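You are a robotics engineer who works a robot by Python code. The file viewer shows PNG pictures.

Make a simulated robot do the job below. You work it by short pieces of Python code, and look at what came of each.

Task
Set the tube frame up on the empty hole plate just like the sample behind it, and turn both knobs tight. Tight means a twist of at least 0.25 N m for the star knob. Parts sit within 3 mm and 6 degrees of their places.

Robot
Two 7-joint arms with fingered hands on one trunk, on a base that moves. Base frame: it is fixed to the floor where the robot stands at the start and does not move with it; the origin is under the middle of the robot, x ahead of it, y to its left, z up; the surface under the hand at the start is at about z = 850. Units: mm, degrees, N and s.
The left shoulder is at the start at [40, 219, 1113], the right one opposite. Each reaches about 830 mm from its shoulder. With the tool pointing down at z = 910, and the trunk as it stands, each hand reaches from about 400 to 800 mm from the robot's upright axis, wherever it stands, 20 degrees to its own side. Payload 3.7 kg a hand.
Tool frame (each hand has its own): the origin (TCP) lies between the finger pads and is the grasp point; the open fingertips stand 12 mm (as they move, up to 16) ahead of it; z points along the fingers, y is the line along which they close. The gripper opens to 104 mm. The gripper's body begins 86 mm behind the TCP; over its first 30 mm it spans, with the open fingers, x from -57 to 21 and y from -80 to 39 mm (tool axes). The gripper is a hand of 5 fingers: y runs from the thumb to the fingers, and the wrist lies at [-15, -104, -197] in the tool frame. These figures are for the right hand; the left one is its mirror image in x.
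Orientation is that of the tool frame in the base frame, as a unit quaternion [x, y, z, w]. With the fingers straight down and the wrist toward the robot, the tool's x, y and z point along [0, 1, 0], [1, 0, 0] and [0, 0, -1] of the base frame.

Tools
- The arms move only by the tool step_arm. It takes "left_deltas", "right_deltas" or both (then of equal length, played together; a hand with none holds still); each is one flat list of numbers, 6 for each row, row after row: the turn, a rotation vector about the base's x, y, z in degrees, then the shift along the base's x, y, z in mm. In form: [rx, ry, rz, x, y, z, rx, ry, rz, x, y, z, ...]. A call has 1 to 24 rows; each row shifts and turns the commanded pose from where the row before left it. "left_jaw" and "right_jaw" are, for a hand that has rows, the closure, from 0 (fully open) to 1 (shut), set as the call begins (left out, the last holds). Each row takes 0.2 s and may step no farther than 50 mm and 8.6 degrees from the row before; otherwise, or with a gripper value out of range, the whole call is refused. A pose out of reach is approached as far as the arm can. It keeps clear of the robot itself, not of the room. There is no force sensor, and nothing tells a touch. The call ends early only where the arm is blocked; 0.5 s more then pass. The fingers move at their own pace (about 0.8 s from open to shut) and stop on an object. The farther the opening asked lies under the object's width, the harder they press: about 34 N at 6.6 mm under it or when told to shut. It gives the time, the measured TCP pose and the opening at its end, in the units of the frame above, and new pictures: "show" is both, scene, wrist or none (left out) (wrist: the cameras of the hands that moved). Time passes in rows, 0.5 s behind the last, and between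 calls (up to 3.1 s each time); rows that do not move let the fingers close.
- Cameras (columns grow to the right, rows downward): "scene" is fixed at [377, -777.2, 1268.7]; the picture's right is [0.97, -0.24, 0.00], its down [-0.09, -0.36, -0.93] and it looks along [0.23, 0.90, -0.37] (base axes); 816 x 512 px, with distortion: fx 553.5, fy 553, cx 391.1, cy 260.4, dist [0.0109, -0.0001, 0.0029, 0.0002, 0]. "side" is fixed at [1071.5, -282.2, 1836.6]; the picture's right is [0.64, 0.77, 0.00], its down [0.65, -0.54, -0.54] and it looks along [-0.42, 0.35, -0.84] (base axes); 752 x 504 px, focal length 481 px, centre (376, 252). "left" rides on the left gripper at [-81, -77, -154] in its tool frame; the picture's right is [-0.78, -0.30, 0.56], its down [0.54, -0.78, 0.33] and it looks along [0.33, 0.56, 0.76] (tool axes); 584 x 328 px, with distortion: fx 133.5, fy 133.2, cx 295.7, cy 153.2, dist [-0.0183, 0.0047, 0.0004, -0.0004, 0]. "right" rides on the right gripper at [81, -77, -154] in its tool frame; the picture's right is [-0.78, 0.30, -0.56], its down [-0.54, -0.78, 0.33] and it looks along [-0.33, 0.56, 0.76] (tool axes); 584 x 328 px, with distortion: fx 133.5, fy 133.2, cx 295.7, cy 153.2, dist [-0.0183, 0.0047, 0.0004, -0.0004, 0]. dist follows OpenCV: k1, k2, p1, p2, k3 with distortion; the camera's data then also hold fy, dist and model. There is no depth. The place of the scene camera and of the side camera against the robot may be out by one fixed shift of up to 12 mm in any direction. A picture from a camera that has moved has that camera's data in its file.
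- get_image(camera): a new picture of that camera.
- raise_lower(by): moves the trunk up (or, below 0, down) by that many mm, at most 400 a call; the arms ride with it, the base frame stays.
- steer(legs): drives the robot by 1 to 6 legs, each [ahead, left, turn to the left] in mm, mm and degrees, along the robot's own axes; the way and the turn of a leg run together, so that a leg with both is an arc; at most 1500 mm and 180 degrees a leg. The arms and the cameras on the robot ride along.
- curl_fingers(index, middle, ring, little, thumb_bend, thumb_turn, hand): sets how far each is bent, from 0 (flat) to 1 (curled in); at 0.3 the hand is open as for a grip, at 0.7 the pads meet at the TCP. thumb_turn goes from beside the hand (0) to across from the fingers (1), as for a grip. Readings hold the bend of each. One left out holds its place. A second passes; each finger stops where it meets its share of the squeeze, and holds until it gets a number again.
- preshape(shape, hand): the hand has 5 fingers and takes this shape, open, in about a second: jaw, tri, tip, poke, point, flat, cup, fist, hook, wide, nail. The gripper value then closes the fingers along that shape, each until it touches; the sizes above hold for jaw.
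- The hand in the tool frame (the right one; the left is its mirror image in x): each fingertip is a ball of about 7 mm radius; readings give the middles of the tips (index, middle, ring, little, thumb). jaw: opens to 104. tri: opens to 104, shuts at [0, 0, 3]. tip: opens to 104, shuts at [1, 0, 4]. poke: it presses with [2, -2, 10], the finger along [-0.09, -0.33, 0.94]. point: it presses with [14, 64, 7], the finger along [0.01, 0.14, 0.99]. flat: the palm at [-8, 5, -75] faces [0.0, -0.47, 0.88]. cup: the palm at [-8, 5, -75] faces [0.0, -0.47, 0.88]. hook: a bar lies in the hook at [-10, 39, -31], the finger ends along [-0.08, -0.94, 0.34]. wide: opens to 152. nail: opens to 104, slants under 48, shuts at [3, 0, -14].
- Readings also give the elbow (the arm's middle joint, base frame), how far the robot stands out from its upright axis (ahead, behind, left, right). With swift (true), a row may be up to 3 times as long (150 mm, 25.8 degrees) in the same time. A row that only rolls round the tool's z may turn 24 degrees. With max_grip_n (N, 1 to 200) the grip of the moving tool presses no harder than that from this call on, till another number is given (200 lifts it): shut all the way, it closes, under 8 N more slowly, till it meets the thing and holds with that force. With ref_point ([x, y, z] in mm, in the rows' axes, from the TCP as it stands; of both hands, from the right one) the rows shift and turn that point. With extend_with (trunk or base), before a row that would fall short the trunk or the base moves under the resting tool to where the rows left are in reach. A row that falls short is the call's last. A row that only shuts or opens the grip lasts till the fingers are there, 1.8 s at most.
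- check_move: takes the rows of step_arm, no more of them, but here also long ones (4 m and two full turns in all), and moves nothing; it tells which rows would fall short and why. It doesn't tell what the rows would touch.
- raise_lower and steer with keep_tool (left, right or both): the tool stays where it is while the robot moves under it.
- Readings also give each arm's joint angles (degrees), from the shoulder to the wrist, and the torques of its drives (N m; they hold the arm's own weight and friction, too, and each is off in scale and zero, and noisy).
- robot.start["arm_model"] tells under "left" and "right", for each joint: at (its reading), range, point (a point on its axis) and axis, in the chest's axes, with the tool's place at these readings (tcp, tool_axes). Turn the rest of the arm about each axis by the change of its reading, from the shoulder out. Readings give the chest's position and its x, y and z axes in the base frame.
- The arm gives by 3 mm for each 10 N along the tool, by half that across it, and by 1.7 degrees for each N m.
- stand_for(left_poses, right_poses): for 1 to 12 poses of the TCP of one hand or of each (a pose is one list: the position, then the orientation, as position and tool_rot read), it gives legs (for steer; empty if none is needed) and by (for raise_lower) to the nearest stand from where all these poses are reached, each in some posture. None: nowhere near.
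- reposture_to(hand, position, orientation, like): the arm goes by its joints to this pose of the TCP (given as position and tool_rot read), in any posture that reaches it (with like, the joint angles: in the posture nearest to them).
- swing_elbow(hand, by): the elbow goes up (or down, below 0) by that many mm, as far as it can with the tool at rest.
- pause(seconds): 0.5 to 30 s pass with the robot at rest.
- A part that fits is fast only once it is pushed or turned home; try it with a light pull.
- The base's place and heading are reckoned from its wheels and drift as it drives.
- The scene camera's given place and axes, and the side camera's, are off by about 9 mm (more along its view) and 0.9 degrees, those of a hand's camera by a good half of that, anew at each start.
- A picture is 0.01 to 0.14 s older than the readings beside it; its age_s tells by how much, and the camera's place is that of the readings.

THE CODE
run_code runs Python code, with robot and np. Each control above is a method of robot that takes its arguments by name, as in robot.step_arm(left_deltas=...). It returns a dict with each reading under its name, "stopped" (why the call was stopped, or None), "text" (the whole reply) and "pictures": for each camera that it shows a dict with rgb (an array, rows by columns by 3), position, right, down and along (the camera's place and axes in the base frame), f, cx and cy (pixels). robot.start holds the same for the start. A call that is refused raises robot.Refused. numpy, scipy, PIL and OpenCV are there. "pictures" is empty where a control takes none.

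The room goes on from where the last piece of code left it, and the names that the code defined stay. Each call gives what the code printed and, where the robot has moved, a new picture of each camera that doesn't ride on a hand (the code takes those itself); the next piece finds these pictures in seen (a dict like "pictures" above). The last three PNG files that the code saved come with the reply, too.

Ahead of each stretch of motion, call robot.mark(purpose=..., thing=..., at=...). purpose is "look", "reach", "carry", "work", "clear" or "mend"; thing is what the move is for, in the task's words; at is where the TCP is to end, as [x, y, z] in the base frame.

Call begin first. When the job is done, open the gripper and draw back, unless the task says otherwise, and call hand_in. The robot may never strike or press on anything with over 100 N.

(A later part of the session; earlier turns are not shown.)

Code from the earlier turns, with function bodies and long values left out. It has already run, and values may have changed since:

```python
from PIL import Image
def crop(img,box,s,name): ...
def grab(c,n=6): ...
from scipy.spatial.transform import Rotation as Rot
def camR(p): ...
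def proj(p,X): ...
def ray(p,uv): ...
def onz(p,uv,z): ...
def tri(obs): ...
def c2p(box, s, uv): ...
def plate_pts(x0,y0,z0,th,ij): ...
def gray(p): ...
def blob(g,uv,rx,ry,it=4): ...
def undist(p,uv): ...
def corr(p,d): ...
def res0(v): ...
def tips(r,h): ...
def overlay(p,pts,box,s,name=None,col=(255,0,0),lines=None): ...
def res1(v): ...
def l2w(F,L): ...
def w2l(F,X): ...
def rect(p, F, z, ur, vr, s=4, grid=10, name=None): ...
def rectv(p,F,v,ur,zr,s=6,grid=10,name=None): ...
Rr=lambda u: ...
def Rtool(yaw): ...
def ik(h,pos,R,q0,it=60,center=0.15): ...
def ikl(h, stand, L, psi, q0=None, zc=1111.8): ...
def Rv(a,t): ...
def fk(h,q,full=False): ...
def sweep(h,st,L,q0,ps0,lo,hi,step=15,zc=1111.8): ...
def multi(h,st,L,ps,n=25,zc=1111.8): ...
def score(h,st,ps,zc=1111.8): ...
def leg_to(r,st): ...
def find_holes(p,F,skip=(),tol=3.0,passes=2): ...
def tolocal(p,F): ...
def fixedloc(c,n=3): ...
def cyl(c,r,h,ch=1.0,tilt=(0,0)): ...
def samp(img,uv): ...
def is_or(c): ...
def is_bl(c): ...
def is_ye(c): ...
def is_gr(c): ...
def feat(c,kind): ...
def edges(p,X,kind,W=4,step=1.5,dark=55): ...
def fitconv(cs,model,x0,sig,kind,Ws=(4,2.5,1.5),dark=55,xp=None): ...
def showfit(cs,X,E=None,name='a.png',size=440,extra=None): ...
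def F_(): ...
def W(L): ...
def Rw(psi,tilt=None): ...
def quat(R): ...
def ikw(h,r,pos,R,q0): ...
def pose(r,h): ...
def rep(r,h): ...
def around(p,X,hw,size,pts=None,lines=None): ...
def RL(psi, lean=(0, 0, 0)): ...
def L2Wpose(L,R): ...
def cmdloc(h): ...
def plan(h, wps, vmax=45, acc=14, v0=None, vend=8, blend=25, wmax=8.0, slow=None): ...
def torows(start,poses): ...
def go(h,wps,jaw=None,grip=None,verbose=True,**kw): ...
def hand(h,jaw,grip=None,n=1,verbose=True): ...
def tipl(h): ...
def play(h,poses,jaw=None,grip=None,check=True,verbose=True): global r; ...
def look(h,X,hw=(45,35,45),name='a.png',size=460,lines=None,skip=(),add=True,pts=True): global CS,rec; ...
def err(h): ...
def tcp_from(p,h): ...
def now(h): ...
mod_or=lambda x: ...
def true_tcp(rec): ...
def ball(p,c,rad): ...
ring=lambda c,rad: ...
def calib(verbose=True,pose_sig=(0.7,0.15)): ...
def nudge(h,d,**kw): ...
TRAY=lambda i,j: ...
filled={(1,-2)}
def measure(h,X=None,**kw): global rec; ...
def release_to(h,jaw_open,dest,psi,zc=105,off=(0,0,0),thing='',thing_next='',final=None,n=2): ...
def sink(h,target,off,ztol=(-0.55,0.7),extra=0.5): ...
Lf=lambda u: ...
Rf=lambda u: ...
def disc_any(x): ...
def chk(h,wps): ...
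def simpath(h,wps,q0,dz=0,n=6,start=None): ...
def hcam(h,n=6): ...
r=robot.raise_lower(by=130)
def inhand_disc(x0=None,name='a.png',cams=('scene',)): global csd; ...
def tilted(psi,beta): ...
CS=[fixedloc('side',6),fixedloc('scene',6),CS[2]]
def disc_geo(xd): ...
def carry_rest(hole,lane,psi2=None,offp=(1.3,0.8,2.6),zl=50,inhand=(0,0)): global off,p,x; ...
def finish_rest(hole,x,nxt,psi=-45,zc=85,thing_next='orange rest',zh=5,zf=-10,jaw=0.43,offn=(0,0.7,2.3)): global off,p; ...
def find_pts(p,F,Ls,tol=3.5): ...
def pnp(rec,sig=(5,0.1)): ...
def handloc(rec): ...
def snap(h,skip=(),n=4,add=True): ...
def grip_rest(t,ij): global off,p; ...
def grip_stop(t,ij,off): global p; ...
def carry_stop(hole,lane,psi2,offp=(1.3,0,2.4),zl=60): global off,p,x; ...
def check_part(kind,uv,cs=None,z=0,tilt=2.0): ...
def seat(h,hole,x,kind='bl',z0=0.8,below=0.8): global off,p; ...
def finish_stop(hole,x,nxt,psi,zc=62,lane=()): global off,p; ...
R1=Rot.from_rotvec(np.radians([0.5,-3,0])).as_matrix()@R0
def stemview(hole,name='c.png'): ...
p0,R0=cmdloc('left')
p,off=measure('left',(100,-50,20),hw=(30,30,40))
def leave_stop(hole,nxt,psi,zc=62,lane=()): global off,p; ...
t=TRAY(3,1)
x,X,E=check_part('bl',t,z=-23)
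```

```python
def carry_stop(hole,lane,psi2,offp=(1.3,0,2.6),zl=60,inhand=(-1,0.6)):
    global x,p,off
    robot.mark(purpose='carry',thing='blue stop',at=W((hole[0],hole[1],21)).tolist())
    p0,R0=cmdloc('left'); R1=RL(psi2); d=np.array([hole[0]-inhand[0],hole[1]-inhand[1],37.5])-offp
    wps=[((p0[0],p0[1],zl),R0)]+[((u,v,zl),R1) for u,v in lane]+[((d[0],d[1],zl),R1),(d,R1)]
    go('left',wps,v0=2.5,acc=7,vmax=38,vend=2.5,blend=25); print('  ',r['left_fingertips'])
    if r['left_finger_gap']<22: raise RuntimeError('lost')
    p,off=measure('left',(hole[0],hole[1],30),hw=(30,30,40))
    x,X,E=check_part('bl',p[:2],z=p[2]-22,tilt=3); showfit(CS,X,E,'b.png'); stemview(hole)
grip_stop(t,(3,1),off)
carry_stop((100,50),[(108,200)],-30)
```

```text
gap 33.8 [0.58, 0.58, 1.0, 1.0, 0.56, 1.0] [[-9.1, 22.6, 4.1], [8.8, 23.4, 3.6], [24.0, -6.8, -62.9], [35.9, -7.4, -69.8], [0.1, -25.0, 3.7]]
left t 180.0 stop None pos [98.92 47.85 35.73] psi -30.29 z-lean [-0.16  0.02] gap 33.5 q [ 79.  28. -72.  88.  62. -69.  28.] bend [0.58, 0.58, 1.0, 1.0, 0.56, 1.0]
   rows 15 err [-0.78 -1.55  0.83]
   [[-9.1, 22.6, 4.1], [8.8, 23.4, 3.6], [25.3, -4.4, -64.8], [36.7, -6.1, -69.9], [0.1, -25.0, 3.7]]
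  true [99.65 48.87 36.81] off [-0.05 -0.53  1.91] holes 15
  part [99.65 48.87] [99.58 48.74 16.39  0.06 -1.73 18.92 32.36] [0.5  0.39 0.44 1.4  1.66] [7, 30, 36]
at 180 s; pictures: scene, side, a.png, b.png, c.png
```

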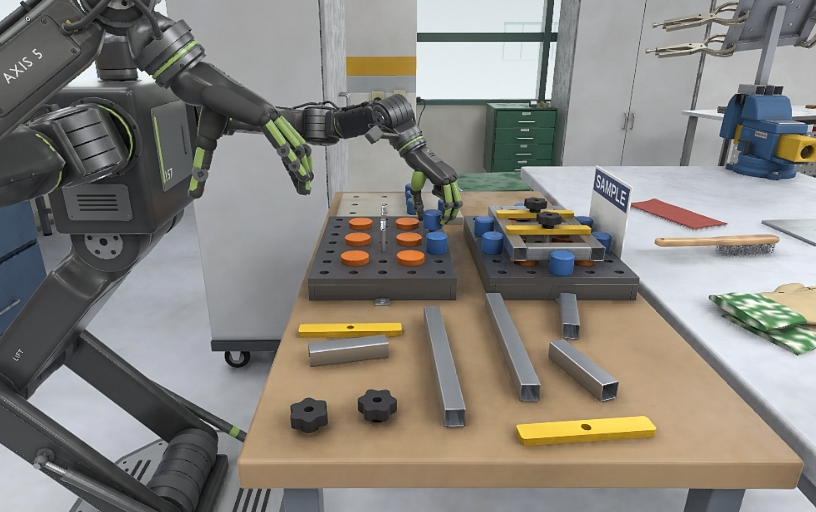

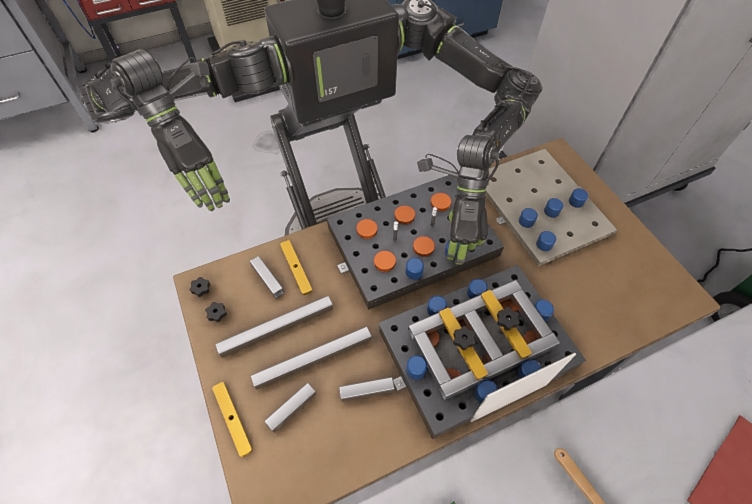

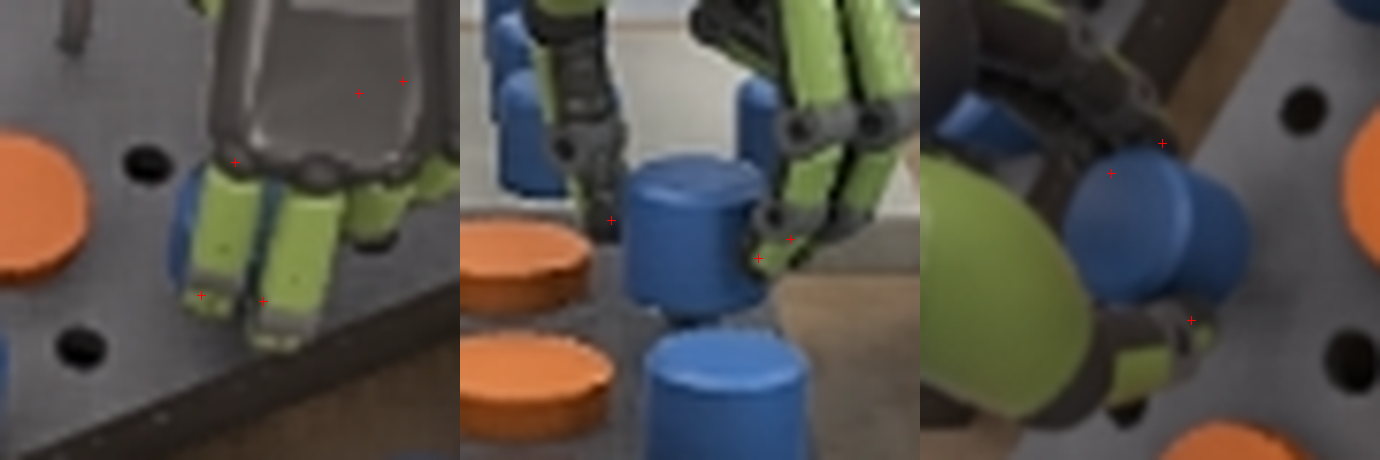

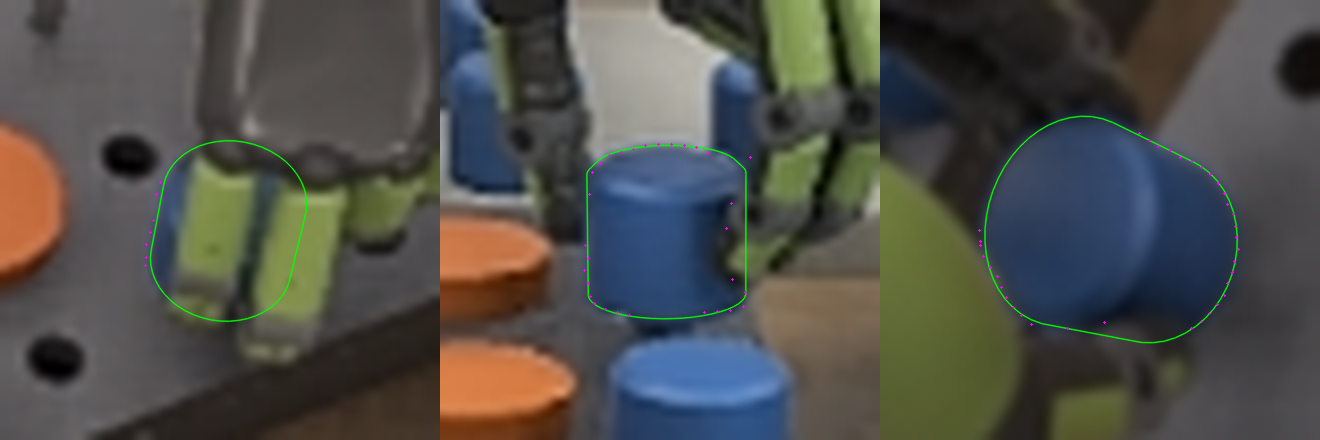

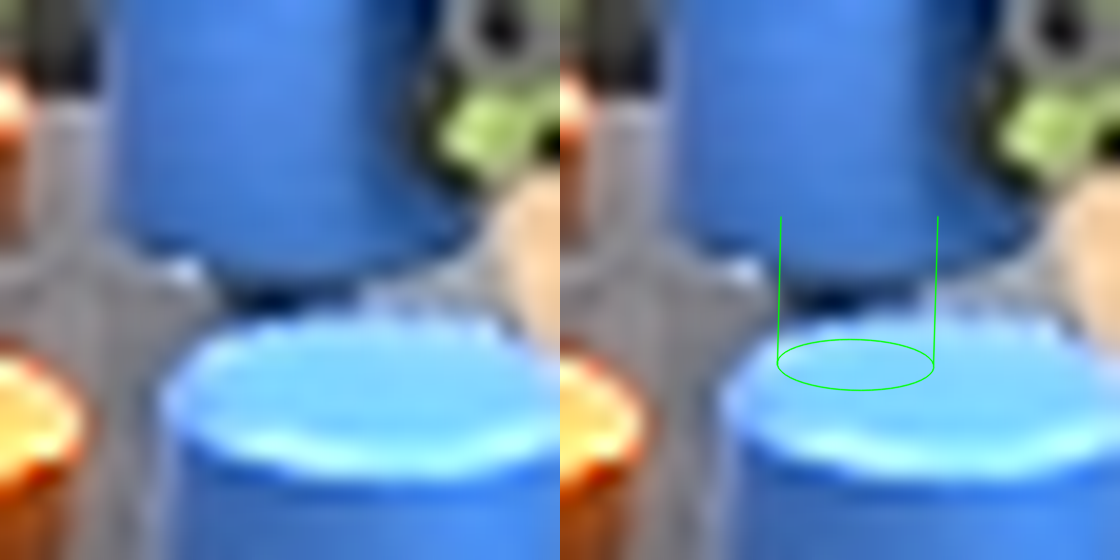

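```python
def enter(hole,x,d=None):
    global p,off
    p0,R0=cmdloc('left'); z0=p[2]
    if d is None:
        n=Rot.from_rotvec(np.radians([x[3],x[4],0])).apply([0,0,1]); tip=x[:3]-4*n; d=np.array([hole[0]+0.15-tip[0],hole[1]-tip[1]])
    d=np.r_[d,0]; dz=x[2]-8.0; print('  shift',d)
    go('left',[(p0+d+[0,0,-(x[2]-14)],R0),(p0+d+[0,0,-dz],R0)],v0=1.5,vend=2,acc=1.5,blend=0.5,verbose=False)
    p,off=measure('left',(hole[0],hole[1],20),hw=(30,30,40))
    x2,X,E=check_part('bl',hole,z=9,tilt=3); showfit(CS,X,E,'b.png'); stemview(hole); print('  sank',z0-p[2],'of',dz)
    if x2[2]>10.2: raise RuntimeError('caught')
    nudge('left',(0,0,-(x2[2]-0.4)),vend=3,acc=3,verbose=False)
enter((100,50),x,d=(0.5,1.2))
t=TRAY(3,0)
leave_stop((100,50),t,-25,lane=[])
x,X,E=check_part('bl',t,z=-23)
```

```text
shift [0.5 1.2 0. ]
  true [100.99  49.89  29.61] off [ 0.79 -0.71  3.11] holes 15
  part (100, 50) [100.13  49.53   8.85  -0.74   2.36  18.85  32.33] [0.58 0.5  0.6  1.67 2.31] [7, 21, 29]
  sank 7.1916085560150975 of 8.39337520578518
  true [100.95  49.61  21.48] off [ 0.75 -0.99  3.42] holes 14
  part (100, 50) [100.57  49.65   0.96   0.47  -1.12  19.03  32.37] [0.54 0.48 0.59 1.52 1.87] [9, 27, 32]
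left t 186.1 stop None pos [151.92 277.29  19.23] psi -25.26 z-lean [-0.32  0.03] gap 54.2 q [ 77.  46. -68.  71.  79. -62.  -3.] bend [0.49, 0.49, 0.95, 0.96, 0.49, 1.0]
   rows 10 err [ 3.12 -0.81 -0.37]
  true [150.94 277.9   21.44] off [ 2.14 -0.2   1.84] holes 5
  part (100, 50) [100.09  50.65   0.24   1.18   0.93  19.2   32.53] [0.36 0.65 0.54 1.52 1.02] [40, 36]
  part [149.4 278.7] [148.81 278.83 -23.05  -0.3    1.69  18.74  32.23] [0.38 0.33 0.41 1.04 1.2 ] [24, 39, 58]
at 186 s; pictures: scene, side, c.png, b.png, a.png
```

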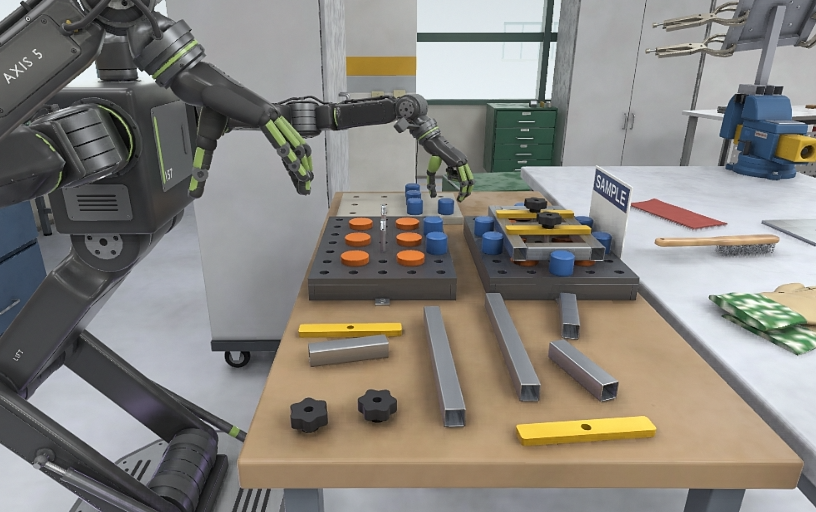

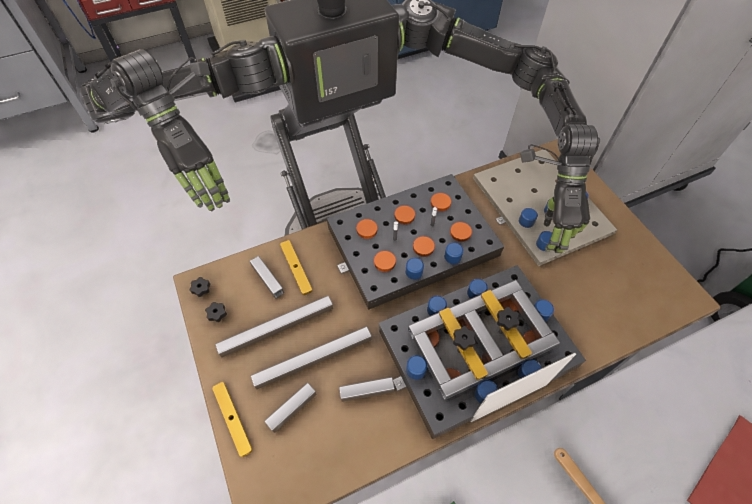

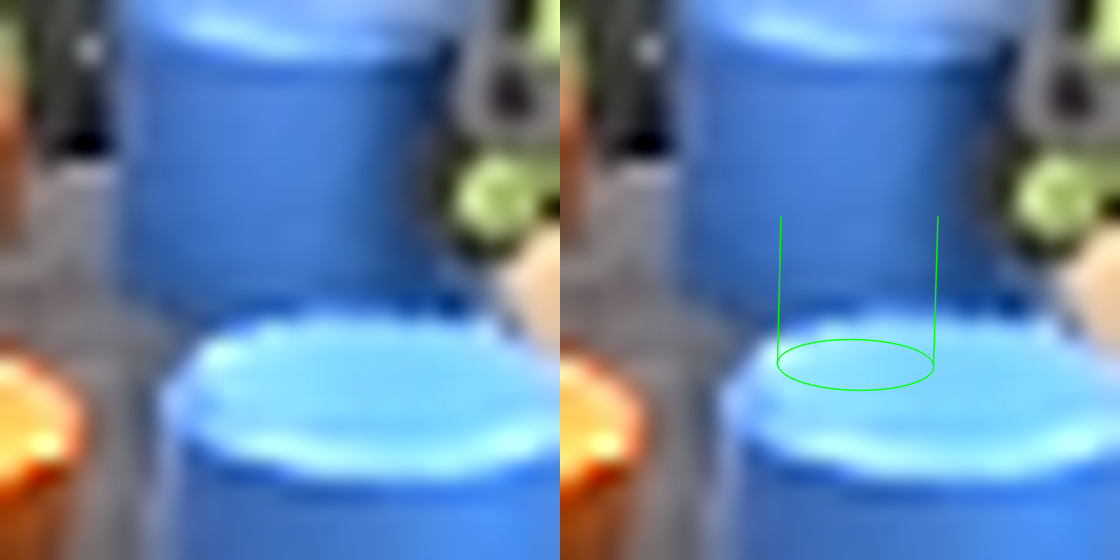

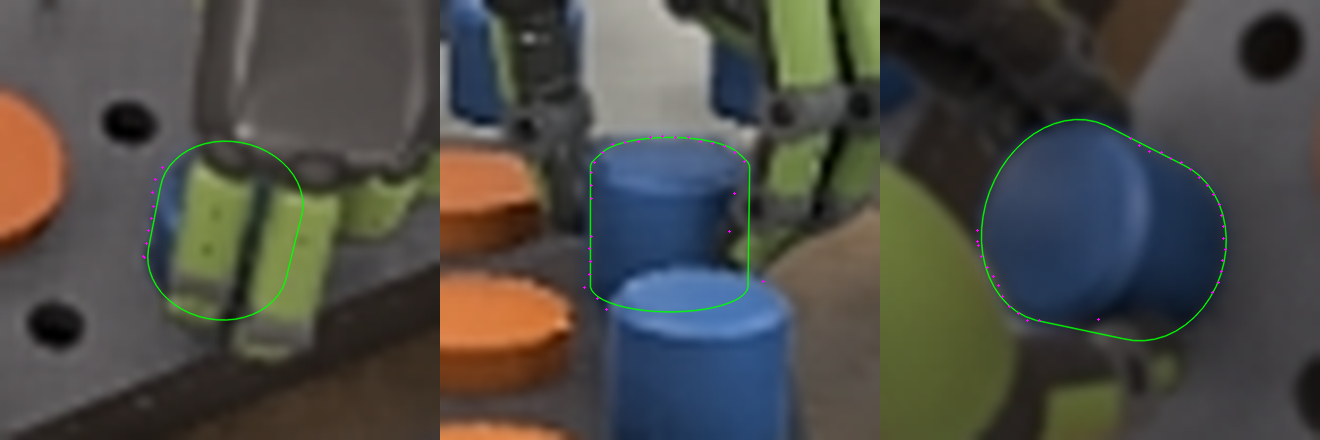

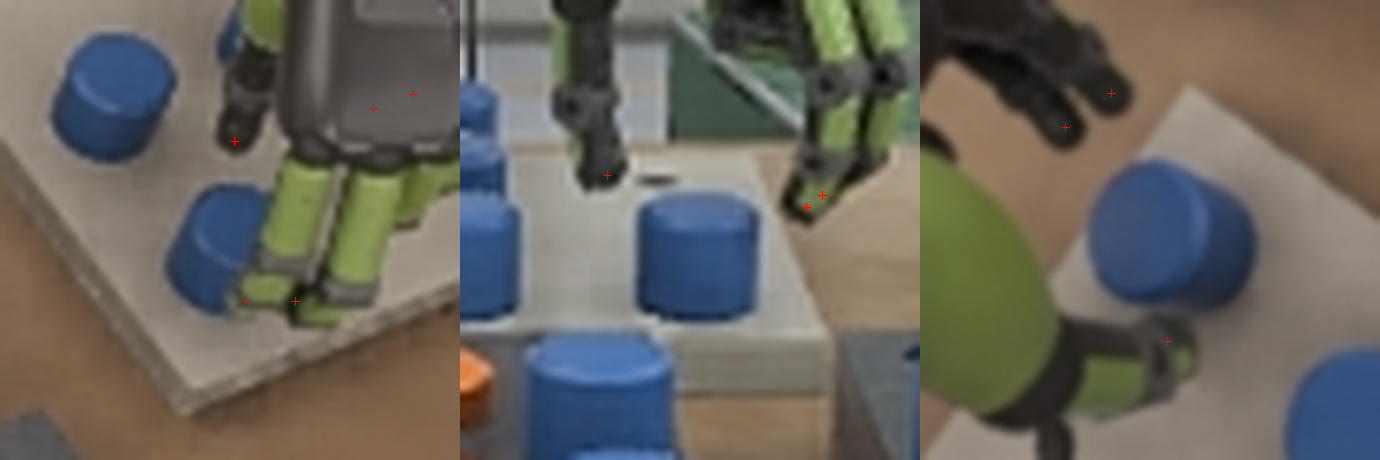

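```python
grip_stop(t,(3,0),off)
carry_stop((-100,-50),[(0,200),(-90,120)],-45,offp=(1.0,-0.5,2.2),inhand=(-0.4,0.2))
```

```text
gap 34.0 [0.58, 0.58, 1.0, 1.0, 0.56, 1.0] [[-8.4, 22.8, 4.2], [8.0, 23.3, 3.8], [24.0, -6.6, -62.7], [36.1, -8.0, -66.7], [-0.2, -25.9, 2.3]]
left t 194.1 stop None pos [-98.75 -51.13  37.23] psi -45.19 z-lean [-0.16  0.04] gap 32.2 q [ 77.  23. -76. 122.  56. -80.  51.] bend [0.58, 0.58, 1.0, 1.0, 0.57, 1.0]
   rows 19 err [ 1.85 -1.43  1.93]
   [[-8.5, 22.2, 4.1], [8.8, 22.9, 4.1], [24.3, -4.5, -66.0], [36.8, -5.5, -71.6], [0.0, -25.5, 2.4]]
  true [-98.82 -50.94  37.53] off [ 1.78 -1.24  2.23] holes 13
  part [-98.82 -50.94] [-97.73 -49.9   14.7    0.75   1.75  19.01  32.51] [0.45 0.36 0.32 0.9  1.31] [10, 30, 38]
at 194 s; pictures: scene, side, a.png, b.png, c.png
```

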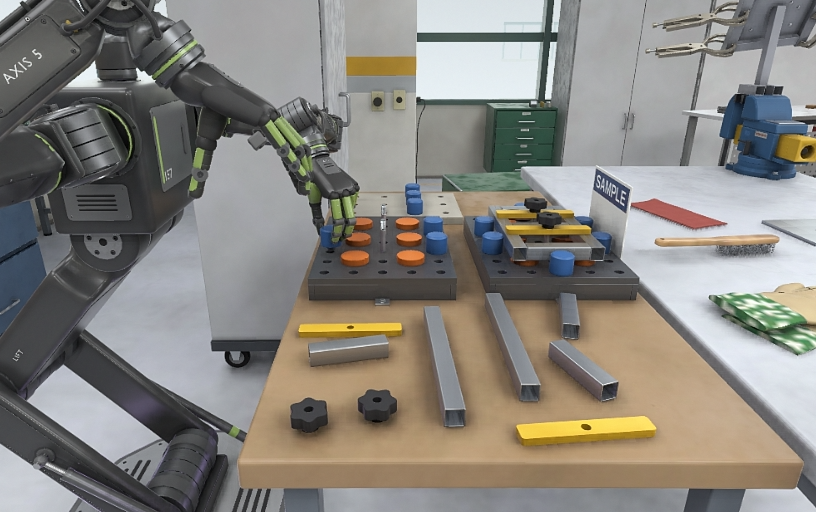

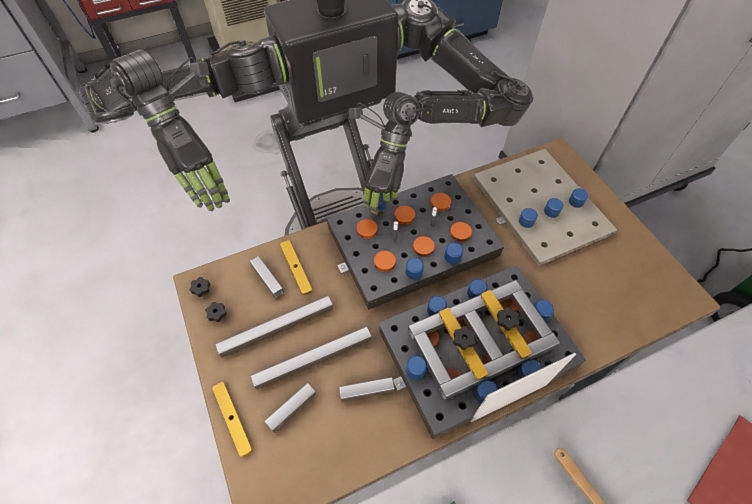

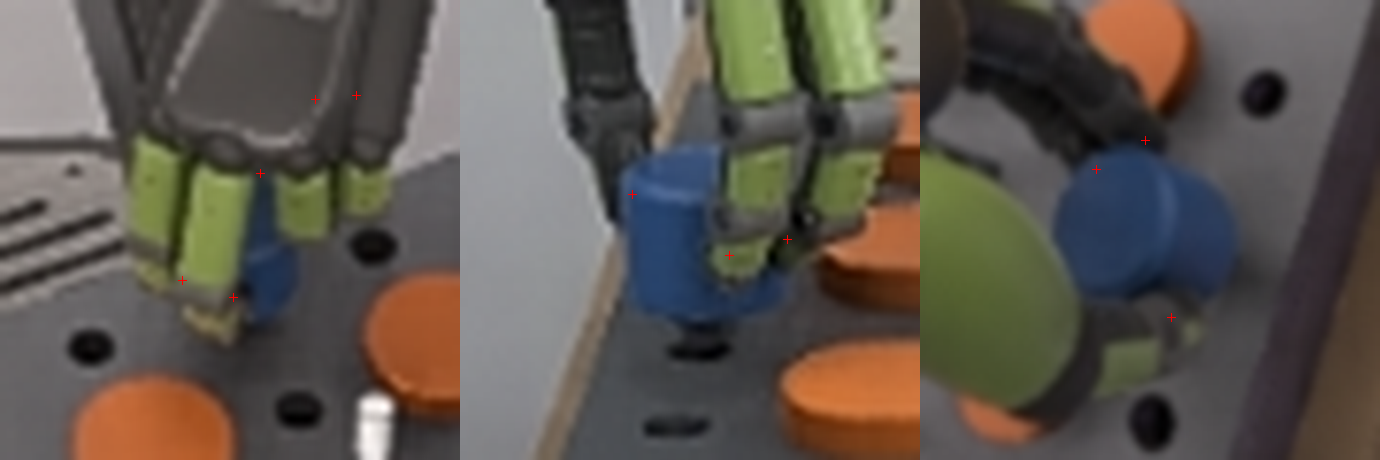

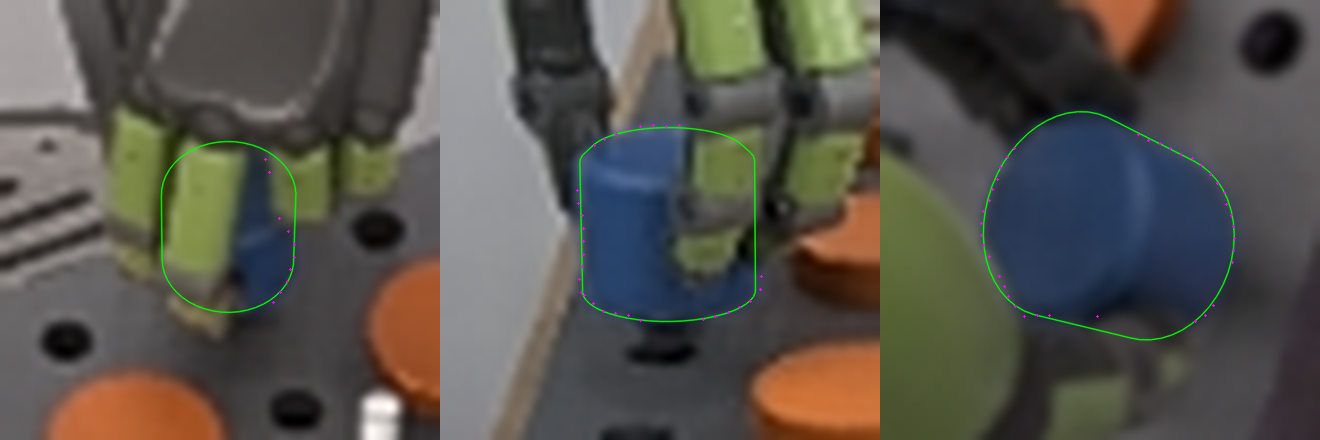

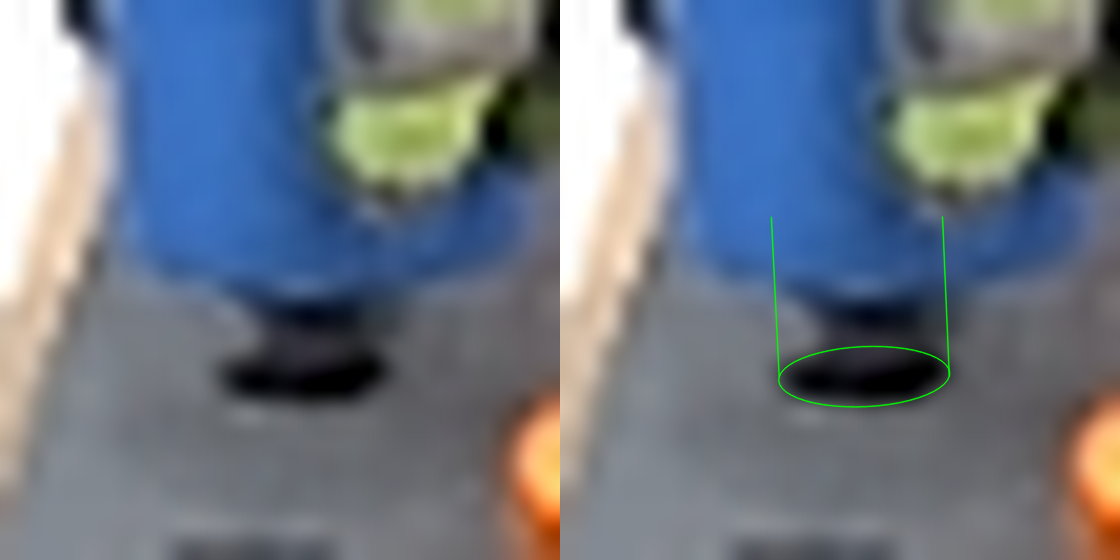

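```python
def align(hole,x):
    global p,off
    d=np.array([hole[0]+0.15-x[0],hole[1]-x[1],min(0,14-x[2])]); nudge('left',d,vend=2,acc=2,verbose=False)
    p,off=measure('left',(hole[0],hole[1],30),hw=(30,30,40))
    x,X,E=check_part('bl',hole,z=14,tilt=3); return x
x=align((-100,-50),x)
enter((-100,-50),x)
t=TRAY(2,2)
leave_stop((-100,-50),t,-25,zc=66,lane=[(-90,130)])
x,X,E=check_part('bl',t,z=-23)
```

```text
true [-100.94  -49.82   37.52] off [ 1.78 -0.02  2.92] holes 13
  part (-100, -50) [-99.92 -48.82  14.7    0.76   1.2   18.91  32.49] [0.38 0.43 0.32 1.04 1.57] [8, 31, 38]
  shift [ 0.16 -1.23  0.  ]
  true [-101.    -51.54   30.79] off [ 1.56 -0.51  2.89] holes 13
  part (-100, -50) [-100.56  -50.16    8.4     1.17    2.45   19.     32.41] [0.38 0.51 0.34 1.1  1.65] [9, 29, 33]
  sank 6.729002756278078 of 6.69854793945537
  true [-101.49  -51.56   23.51] off [ 1.07 -0.53  3.6 ] holes 11
  part (-100, -50) [-100.88  -50.21    0.75    1.24    3.39   18.95   32.5 ] [0.43 0.49 0.31 1.06 1.78] [11, 32, 33]
left t 202.4 stop None pos [ 72.68 430.37  21.03] psi -24.90 z-lean [-0.01 -0.16] gap 54.1 q [ 71.  67. -64.  76.  94. -61. -21.] bend [0.49, 0.49, 0.95, 0.96, 0.49, 1.0]
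   rows 16 err [-0.12  0.27  1.43]
  true [ 72.74 430.42  22.17] off [-0.06  0.32  2.57] holes 2
  part (-100, -50) [-100.19  -50.2     0.62    0.16    0.38   18.81   32.76] [0.34 0.45 0.41 1.18 1.06] [34, 52]
  part [ 73.4 430.7] [ 73.37 430.79 -23.37  -0.36  -0.03  18.75  32.15] [0.4  0.37 0.62 0.91 1.37] [25, 26, 56]
at 202 s; pictures: scene, side, c.png, b.png, a.png
```

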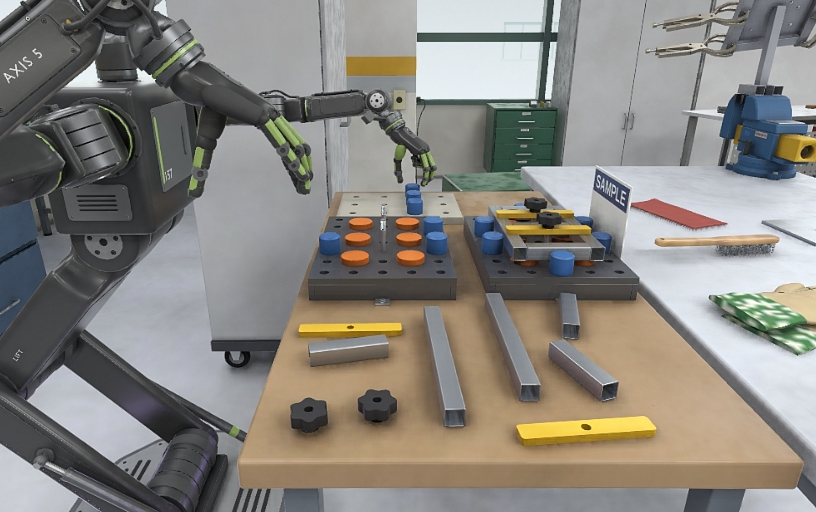

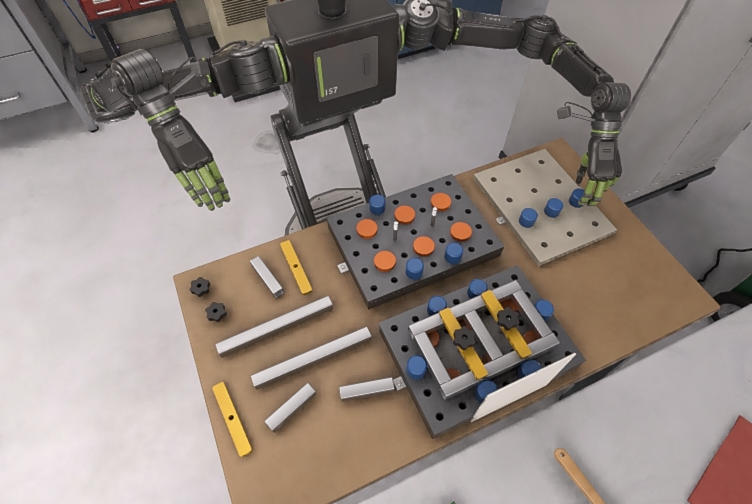

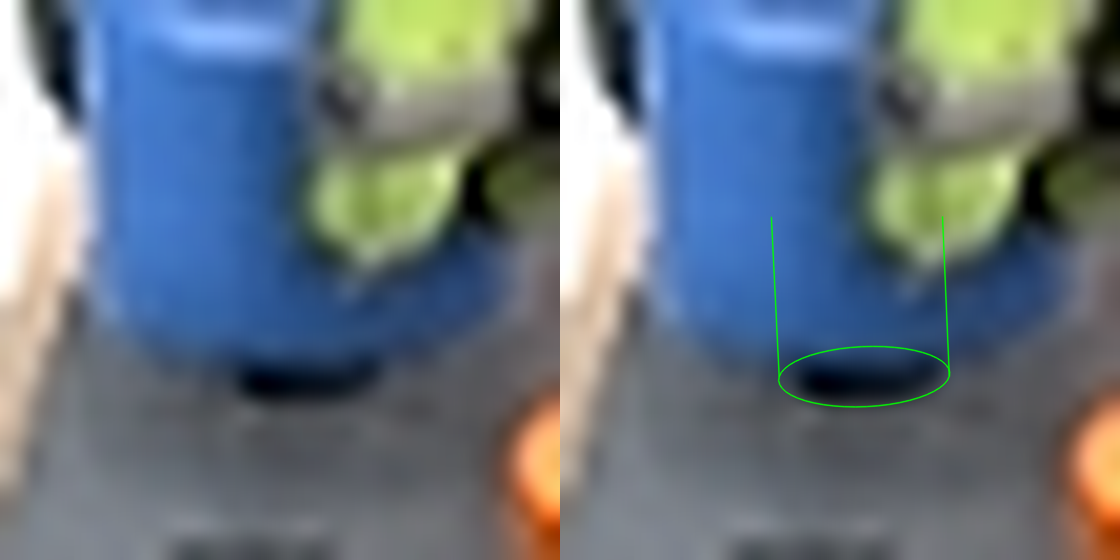

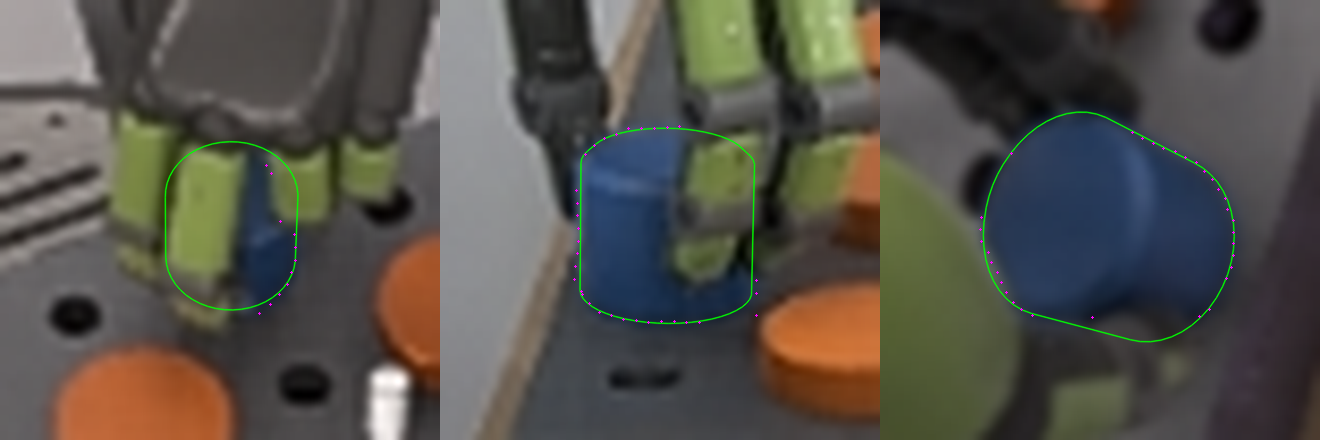

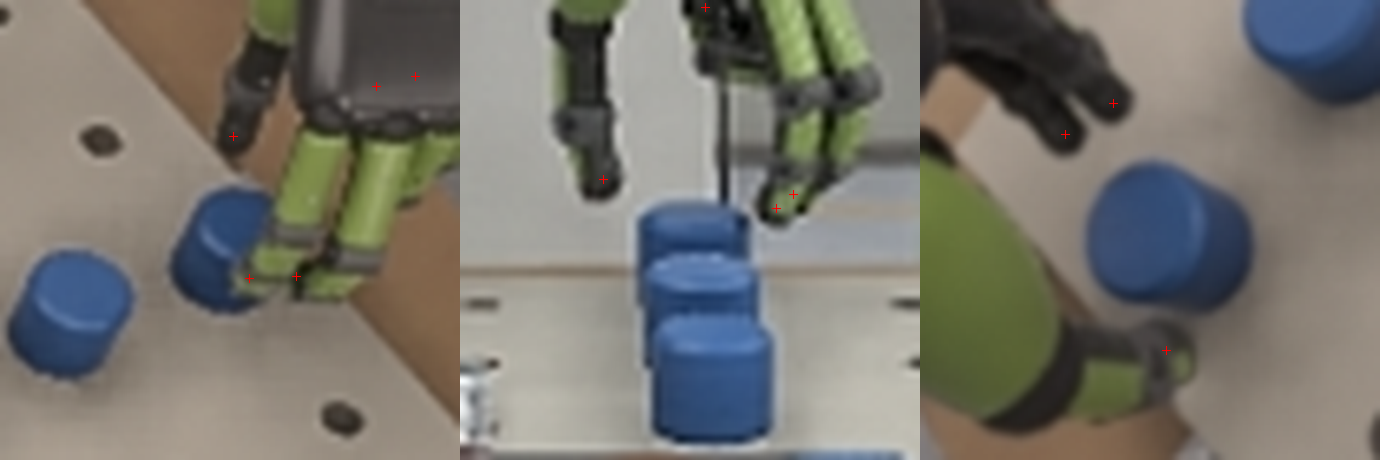

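```python
grip_stop(t,(2,2),off)
carry_stop((-100,50),[(-80,150)],-45,offp=(1.8,-0.7,2.3),inhand=(0.2,0.6))
```

```text
gap 31.7 [0.58, 0.58, 1.0, 1.0, 0.57, 1.0] [[-9.6, 23.2, 3.7], [9.7, 21.3, 4.1], [24.6, -6.0, -64.8], [36.7, -6.2, -69.4], [0.1, -25.2, 2.7]]
left t 210.3 stop None pos [-100.2    50.     36.23] psi -45.08 z-lean [ 0.01 -0.26] gap 30.7 q [ 74.  43. -71. 131.  63. -75.  41.] bend [0.58, 0.58, 1.0, 1.0, 0.58, 1.0]
   rows 18 err [ 1.8  -0.1   1.03]
   [[-9.6, 22.1, 3.9], [9.7, 21.3, 4.1], [25.4, -3.6, -66.5], [37.0, -6.4, -71.2], [0.1, -25.2, 2.7]]
  true [-100.57   49.31   37.62] off [ 1.43 -0.79  2.42] holes 13
  part [-100.57   49.31] [-100.36   49.87   16.13    0.23    0.52   19.08   32.55] [0.37 0.36 0.4  1.32 1.53] [8, 28, 39]
at 210 s; pictures: scene, side, a.png, b.png, c.png
```

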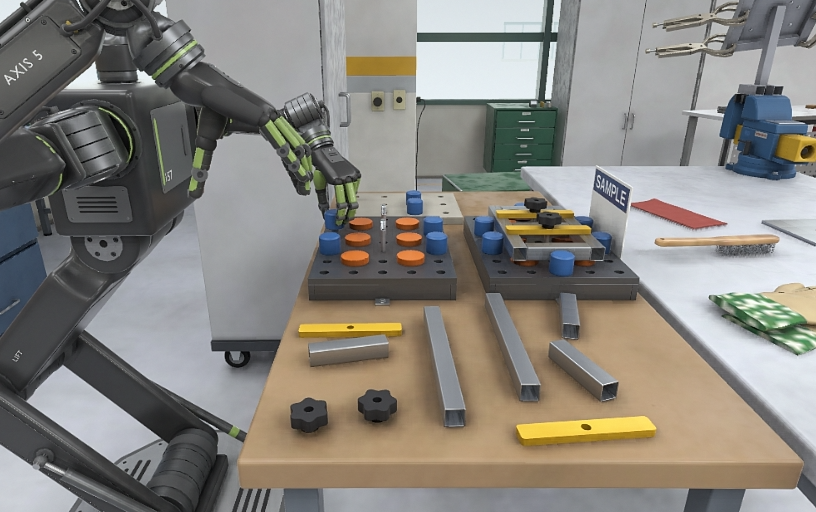

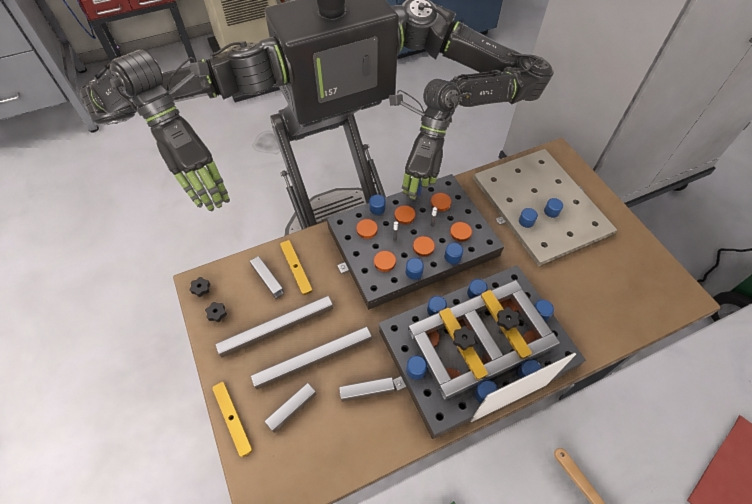

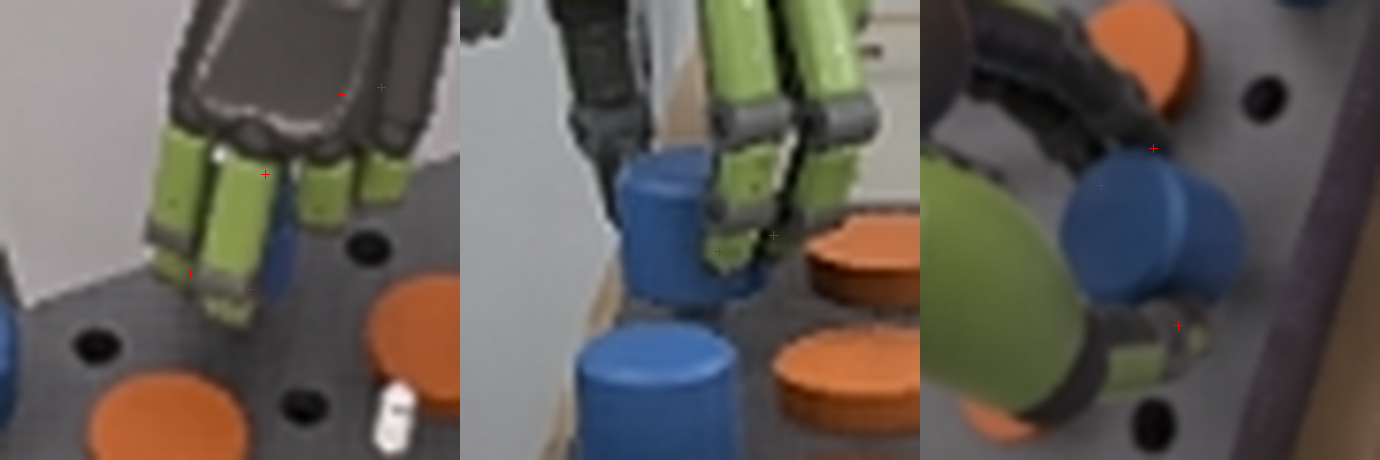

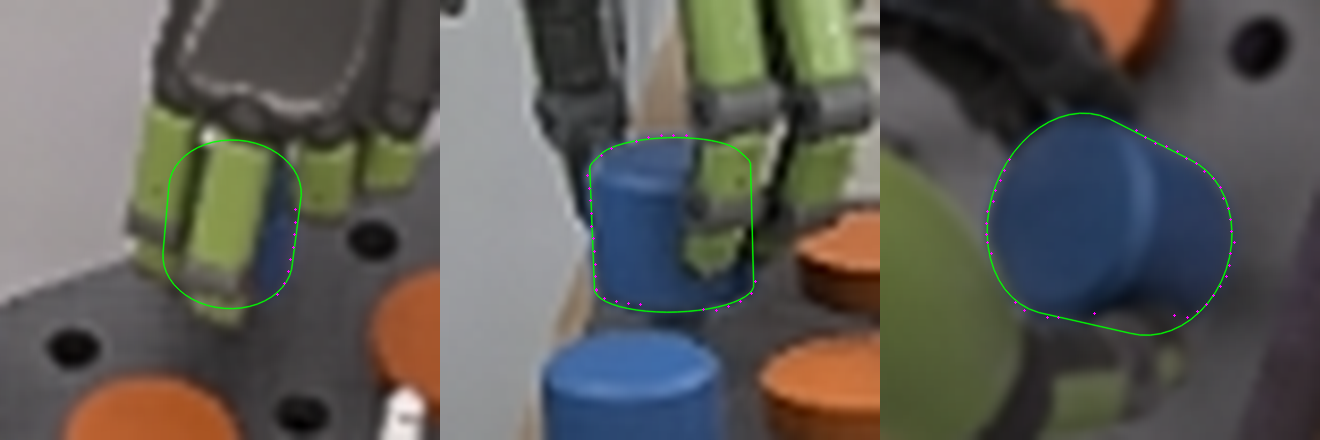

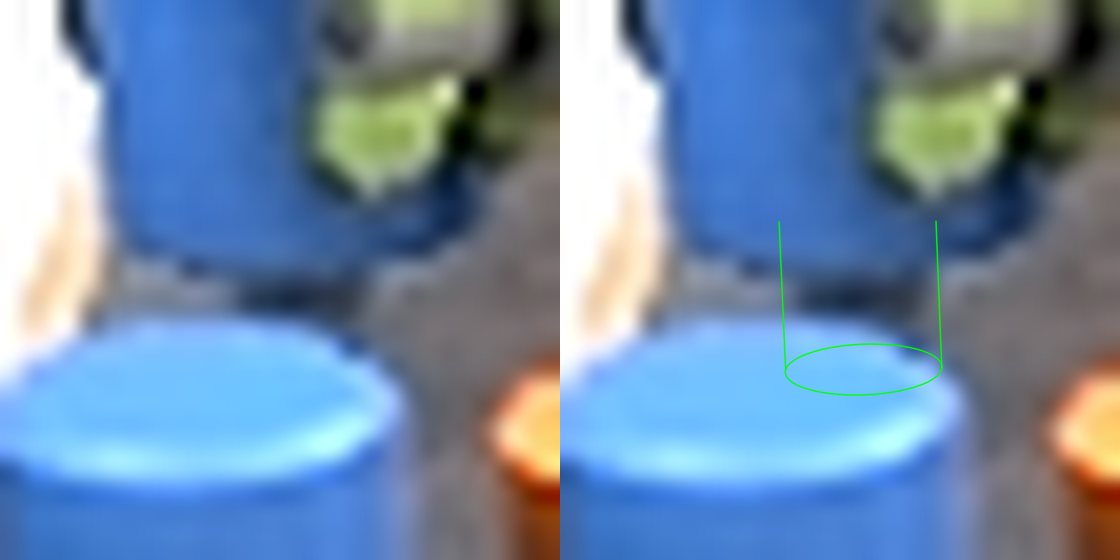

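```python
enter((-100,50),x)
leave_stop((-100,50),None,0)
p0,R0=cmdloc('left')
robot.mark(purpose='clear',thing='blue stop',at=W((-27,429,110)).tolist())
go('left',[((p0[0],p0[1],75),R0),((-27,429,110),RL(-30))],v0=8,vend=8,blend=30,acc=12)
CS=[fixedloc('side',5),fixedloc('scene',5)]
for uv in [(-100,50),(-100,-50),(100,50),(100,-50)]: check_part('bl',uv,CS,z=0.7)
for uv in [(a,b) for a in(-50,50) for b in(-100,0,100)]: check_part('or',uv,CS,z=0.7)
Z=np.array([0,0,0,0.]); rect(CS[0],Z,12,(-125,125),(-175,175),3.5,name='a.png');
```

```text
shift [0.55 0.12 0.  ]
  true [-99.94  50.13  30.41] off [ 1.51 -0.09  3.34] holes 12
  part (-100, 50) [-100.06   50.66    8.36    0.59    0.6    19.2    32.56] [0.37 0.43 0.43 1.07 1.61] [8, 22, 27]
  sank 7.209223700502918 of 8.12893095617147
  true [-100.38   49.87   22.36] off [ 1.08 -0.35  3.25] holes 10
  part (-100, 50) [-100.09   50.27    1.     -0.12    1.15   19.39   32.23] [0.43 0.3  0.64 1.13 2.16] [6, 17, 37]
left t 217.0 stop None pos [-25.9  431.03 111.33] psi -30.29 z-lean [ 0.07 -0.09] gap 54.7 q [ 71.  83. -54.  95. 101. -72. -19.] bend [0.49, 0.49, 0.95, 0.96, 0.48, 1.0]
   rows 13 err [1.1  2.03 1.33]
  part (-100, 50) [-101.7    51.09    0.23    3.08    6.33   18.83   32.39] [0.46 0.66 0.58 1.84 1.44] [39, 36]
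  part (-100, -50) [-100.81  -49.92    0.78    1.2     2.74   19.08   32.4 ] [0.45 0.69 0.45 1.67 1.4 ] [34, 40]
  part (100, 50) [100.65  50.45   0.28   0.3   -0.82  19.23  32.63] [0.43 0.63 0.58 1.4  1.33] [40, 36]
  part (100, -50) [ 99.62 -49.89   0.64   0.3    0.1   19.08  32.49] [0.4  0.42 0.36 1.09 1.19] [43, 41]
  part (-50, -100) [ -50.54 -100.05    0.83   -0.15    0.22   24.6    11.86] [0.26 0.42 0.35 0.83 0.82] [43, 49]
  part (-50, 0) [-51.1    1.13   0.82  -0.15   0.11  24.32  11.67] [0.3  0.43 0.38 0.91 1.01] [42, 44]
  part (-50, 100) [-50.09 100.28   1.3   -1.36   0.33  24.37  11.67] [0.29 0.48 0.42 1.11 0.97] [41, 40]
  part (50, -100) [ 49.31 -99.7    0.97   0.42   0.01  24.56  11.83] [0.23 0.38 0.34 0.83 0.87] [45, 49]
  part (50, 0) [49.31  0.74  0.83 -0.38 -0.45 24.28 11.69] [0.33 0.41 0.38 0.93 0.97] [44, 44]
  part (50, 100) [ 48.92 100.58   1.24  -1.1   -1.12  24.47  11.61] [0.32 0.44 0.43 1.06 1.1 ] [42, 40]
at 217 s; pictures: scene, side, c.png, b.png, a.png
```

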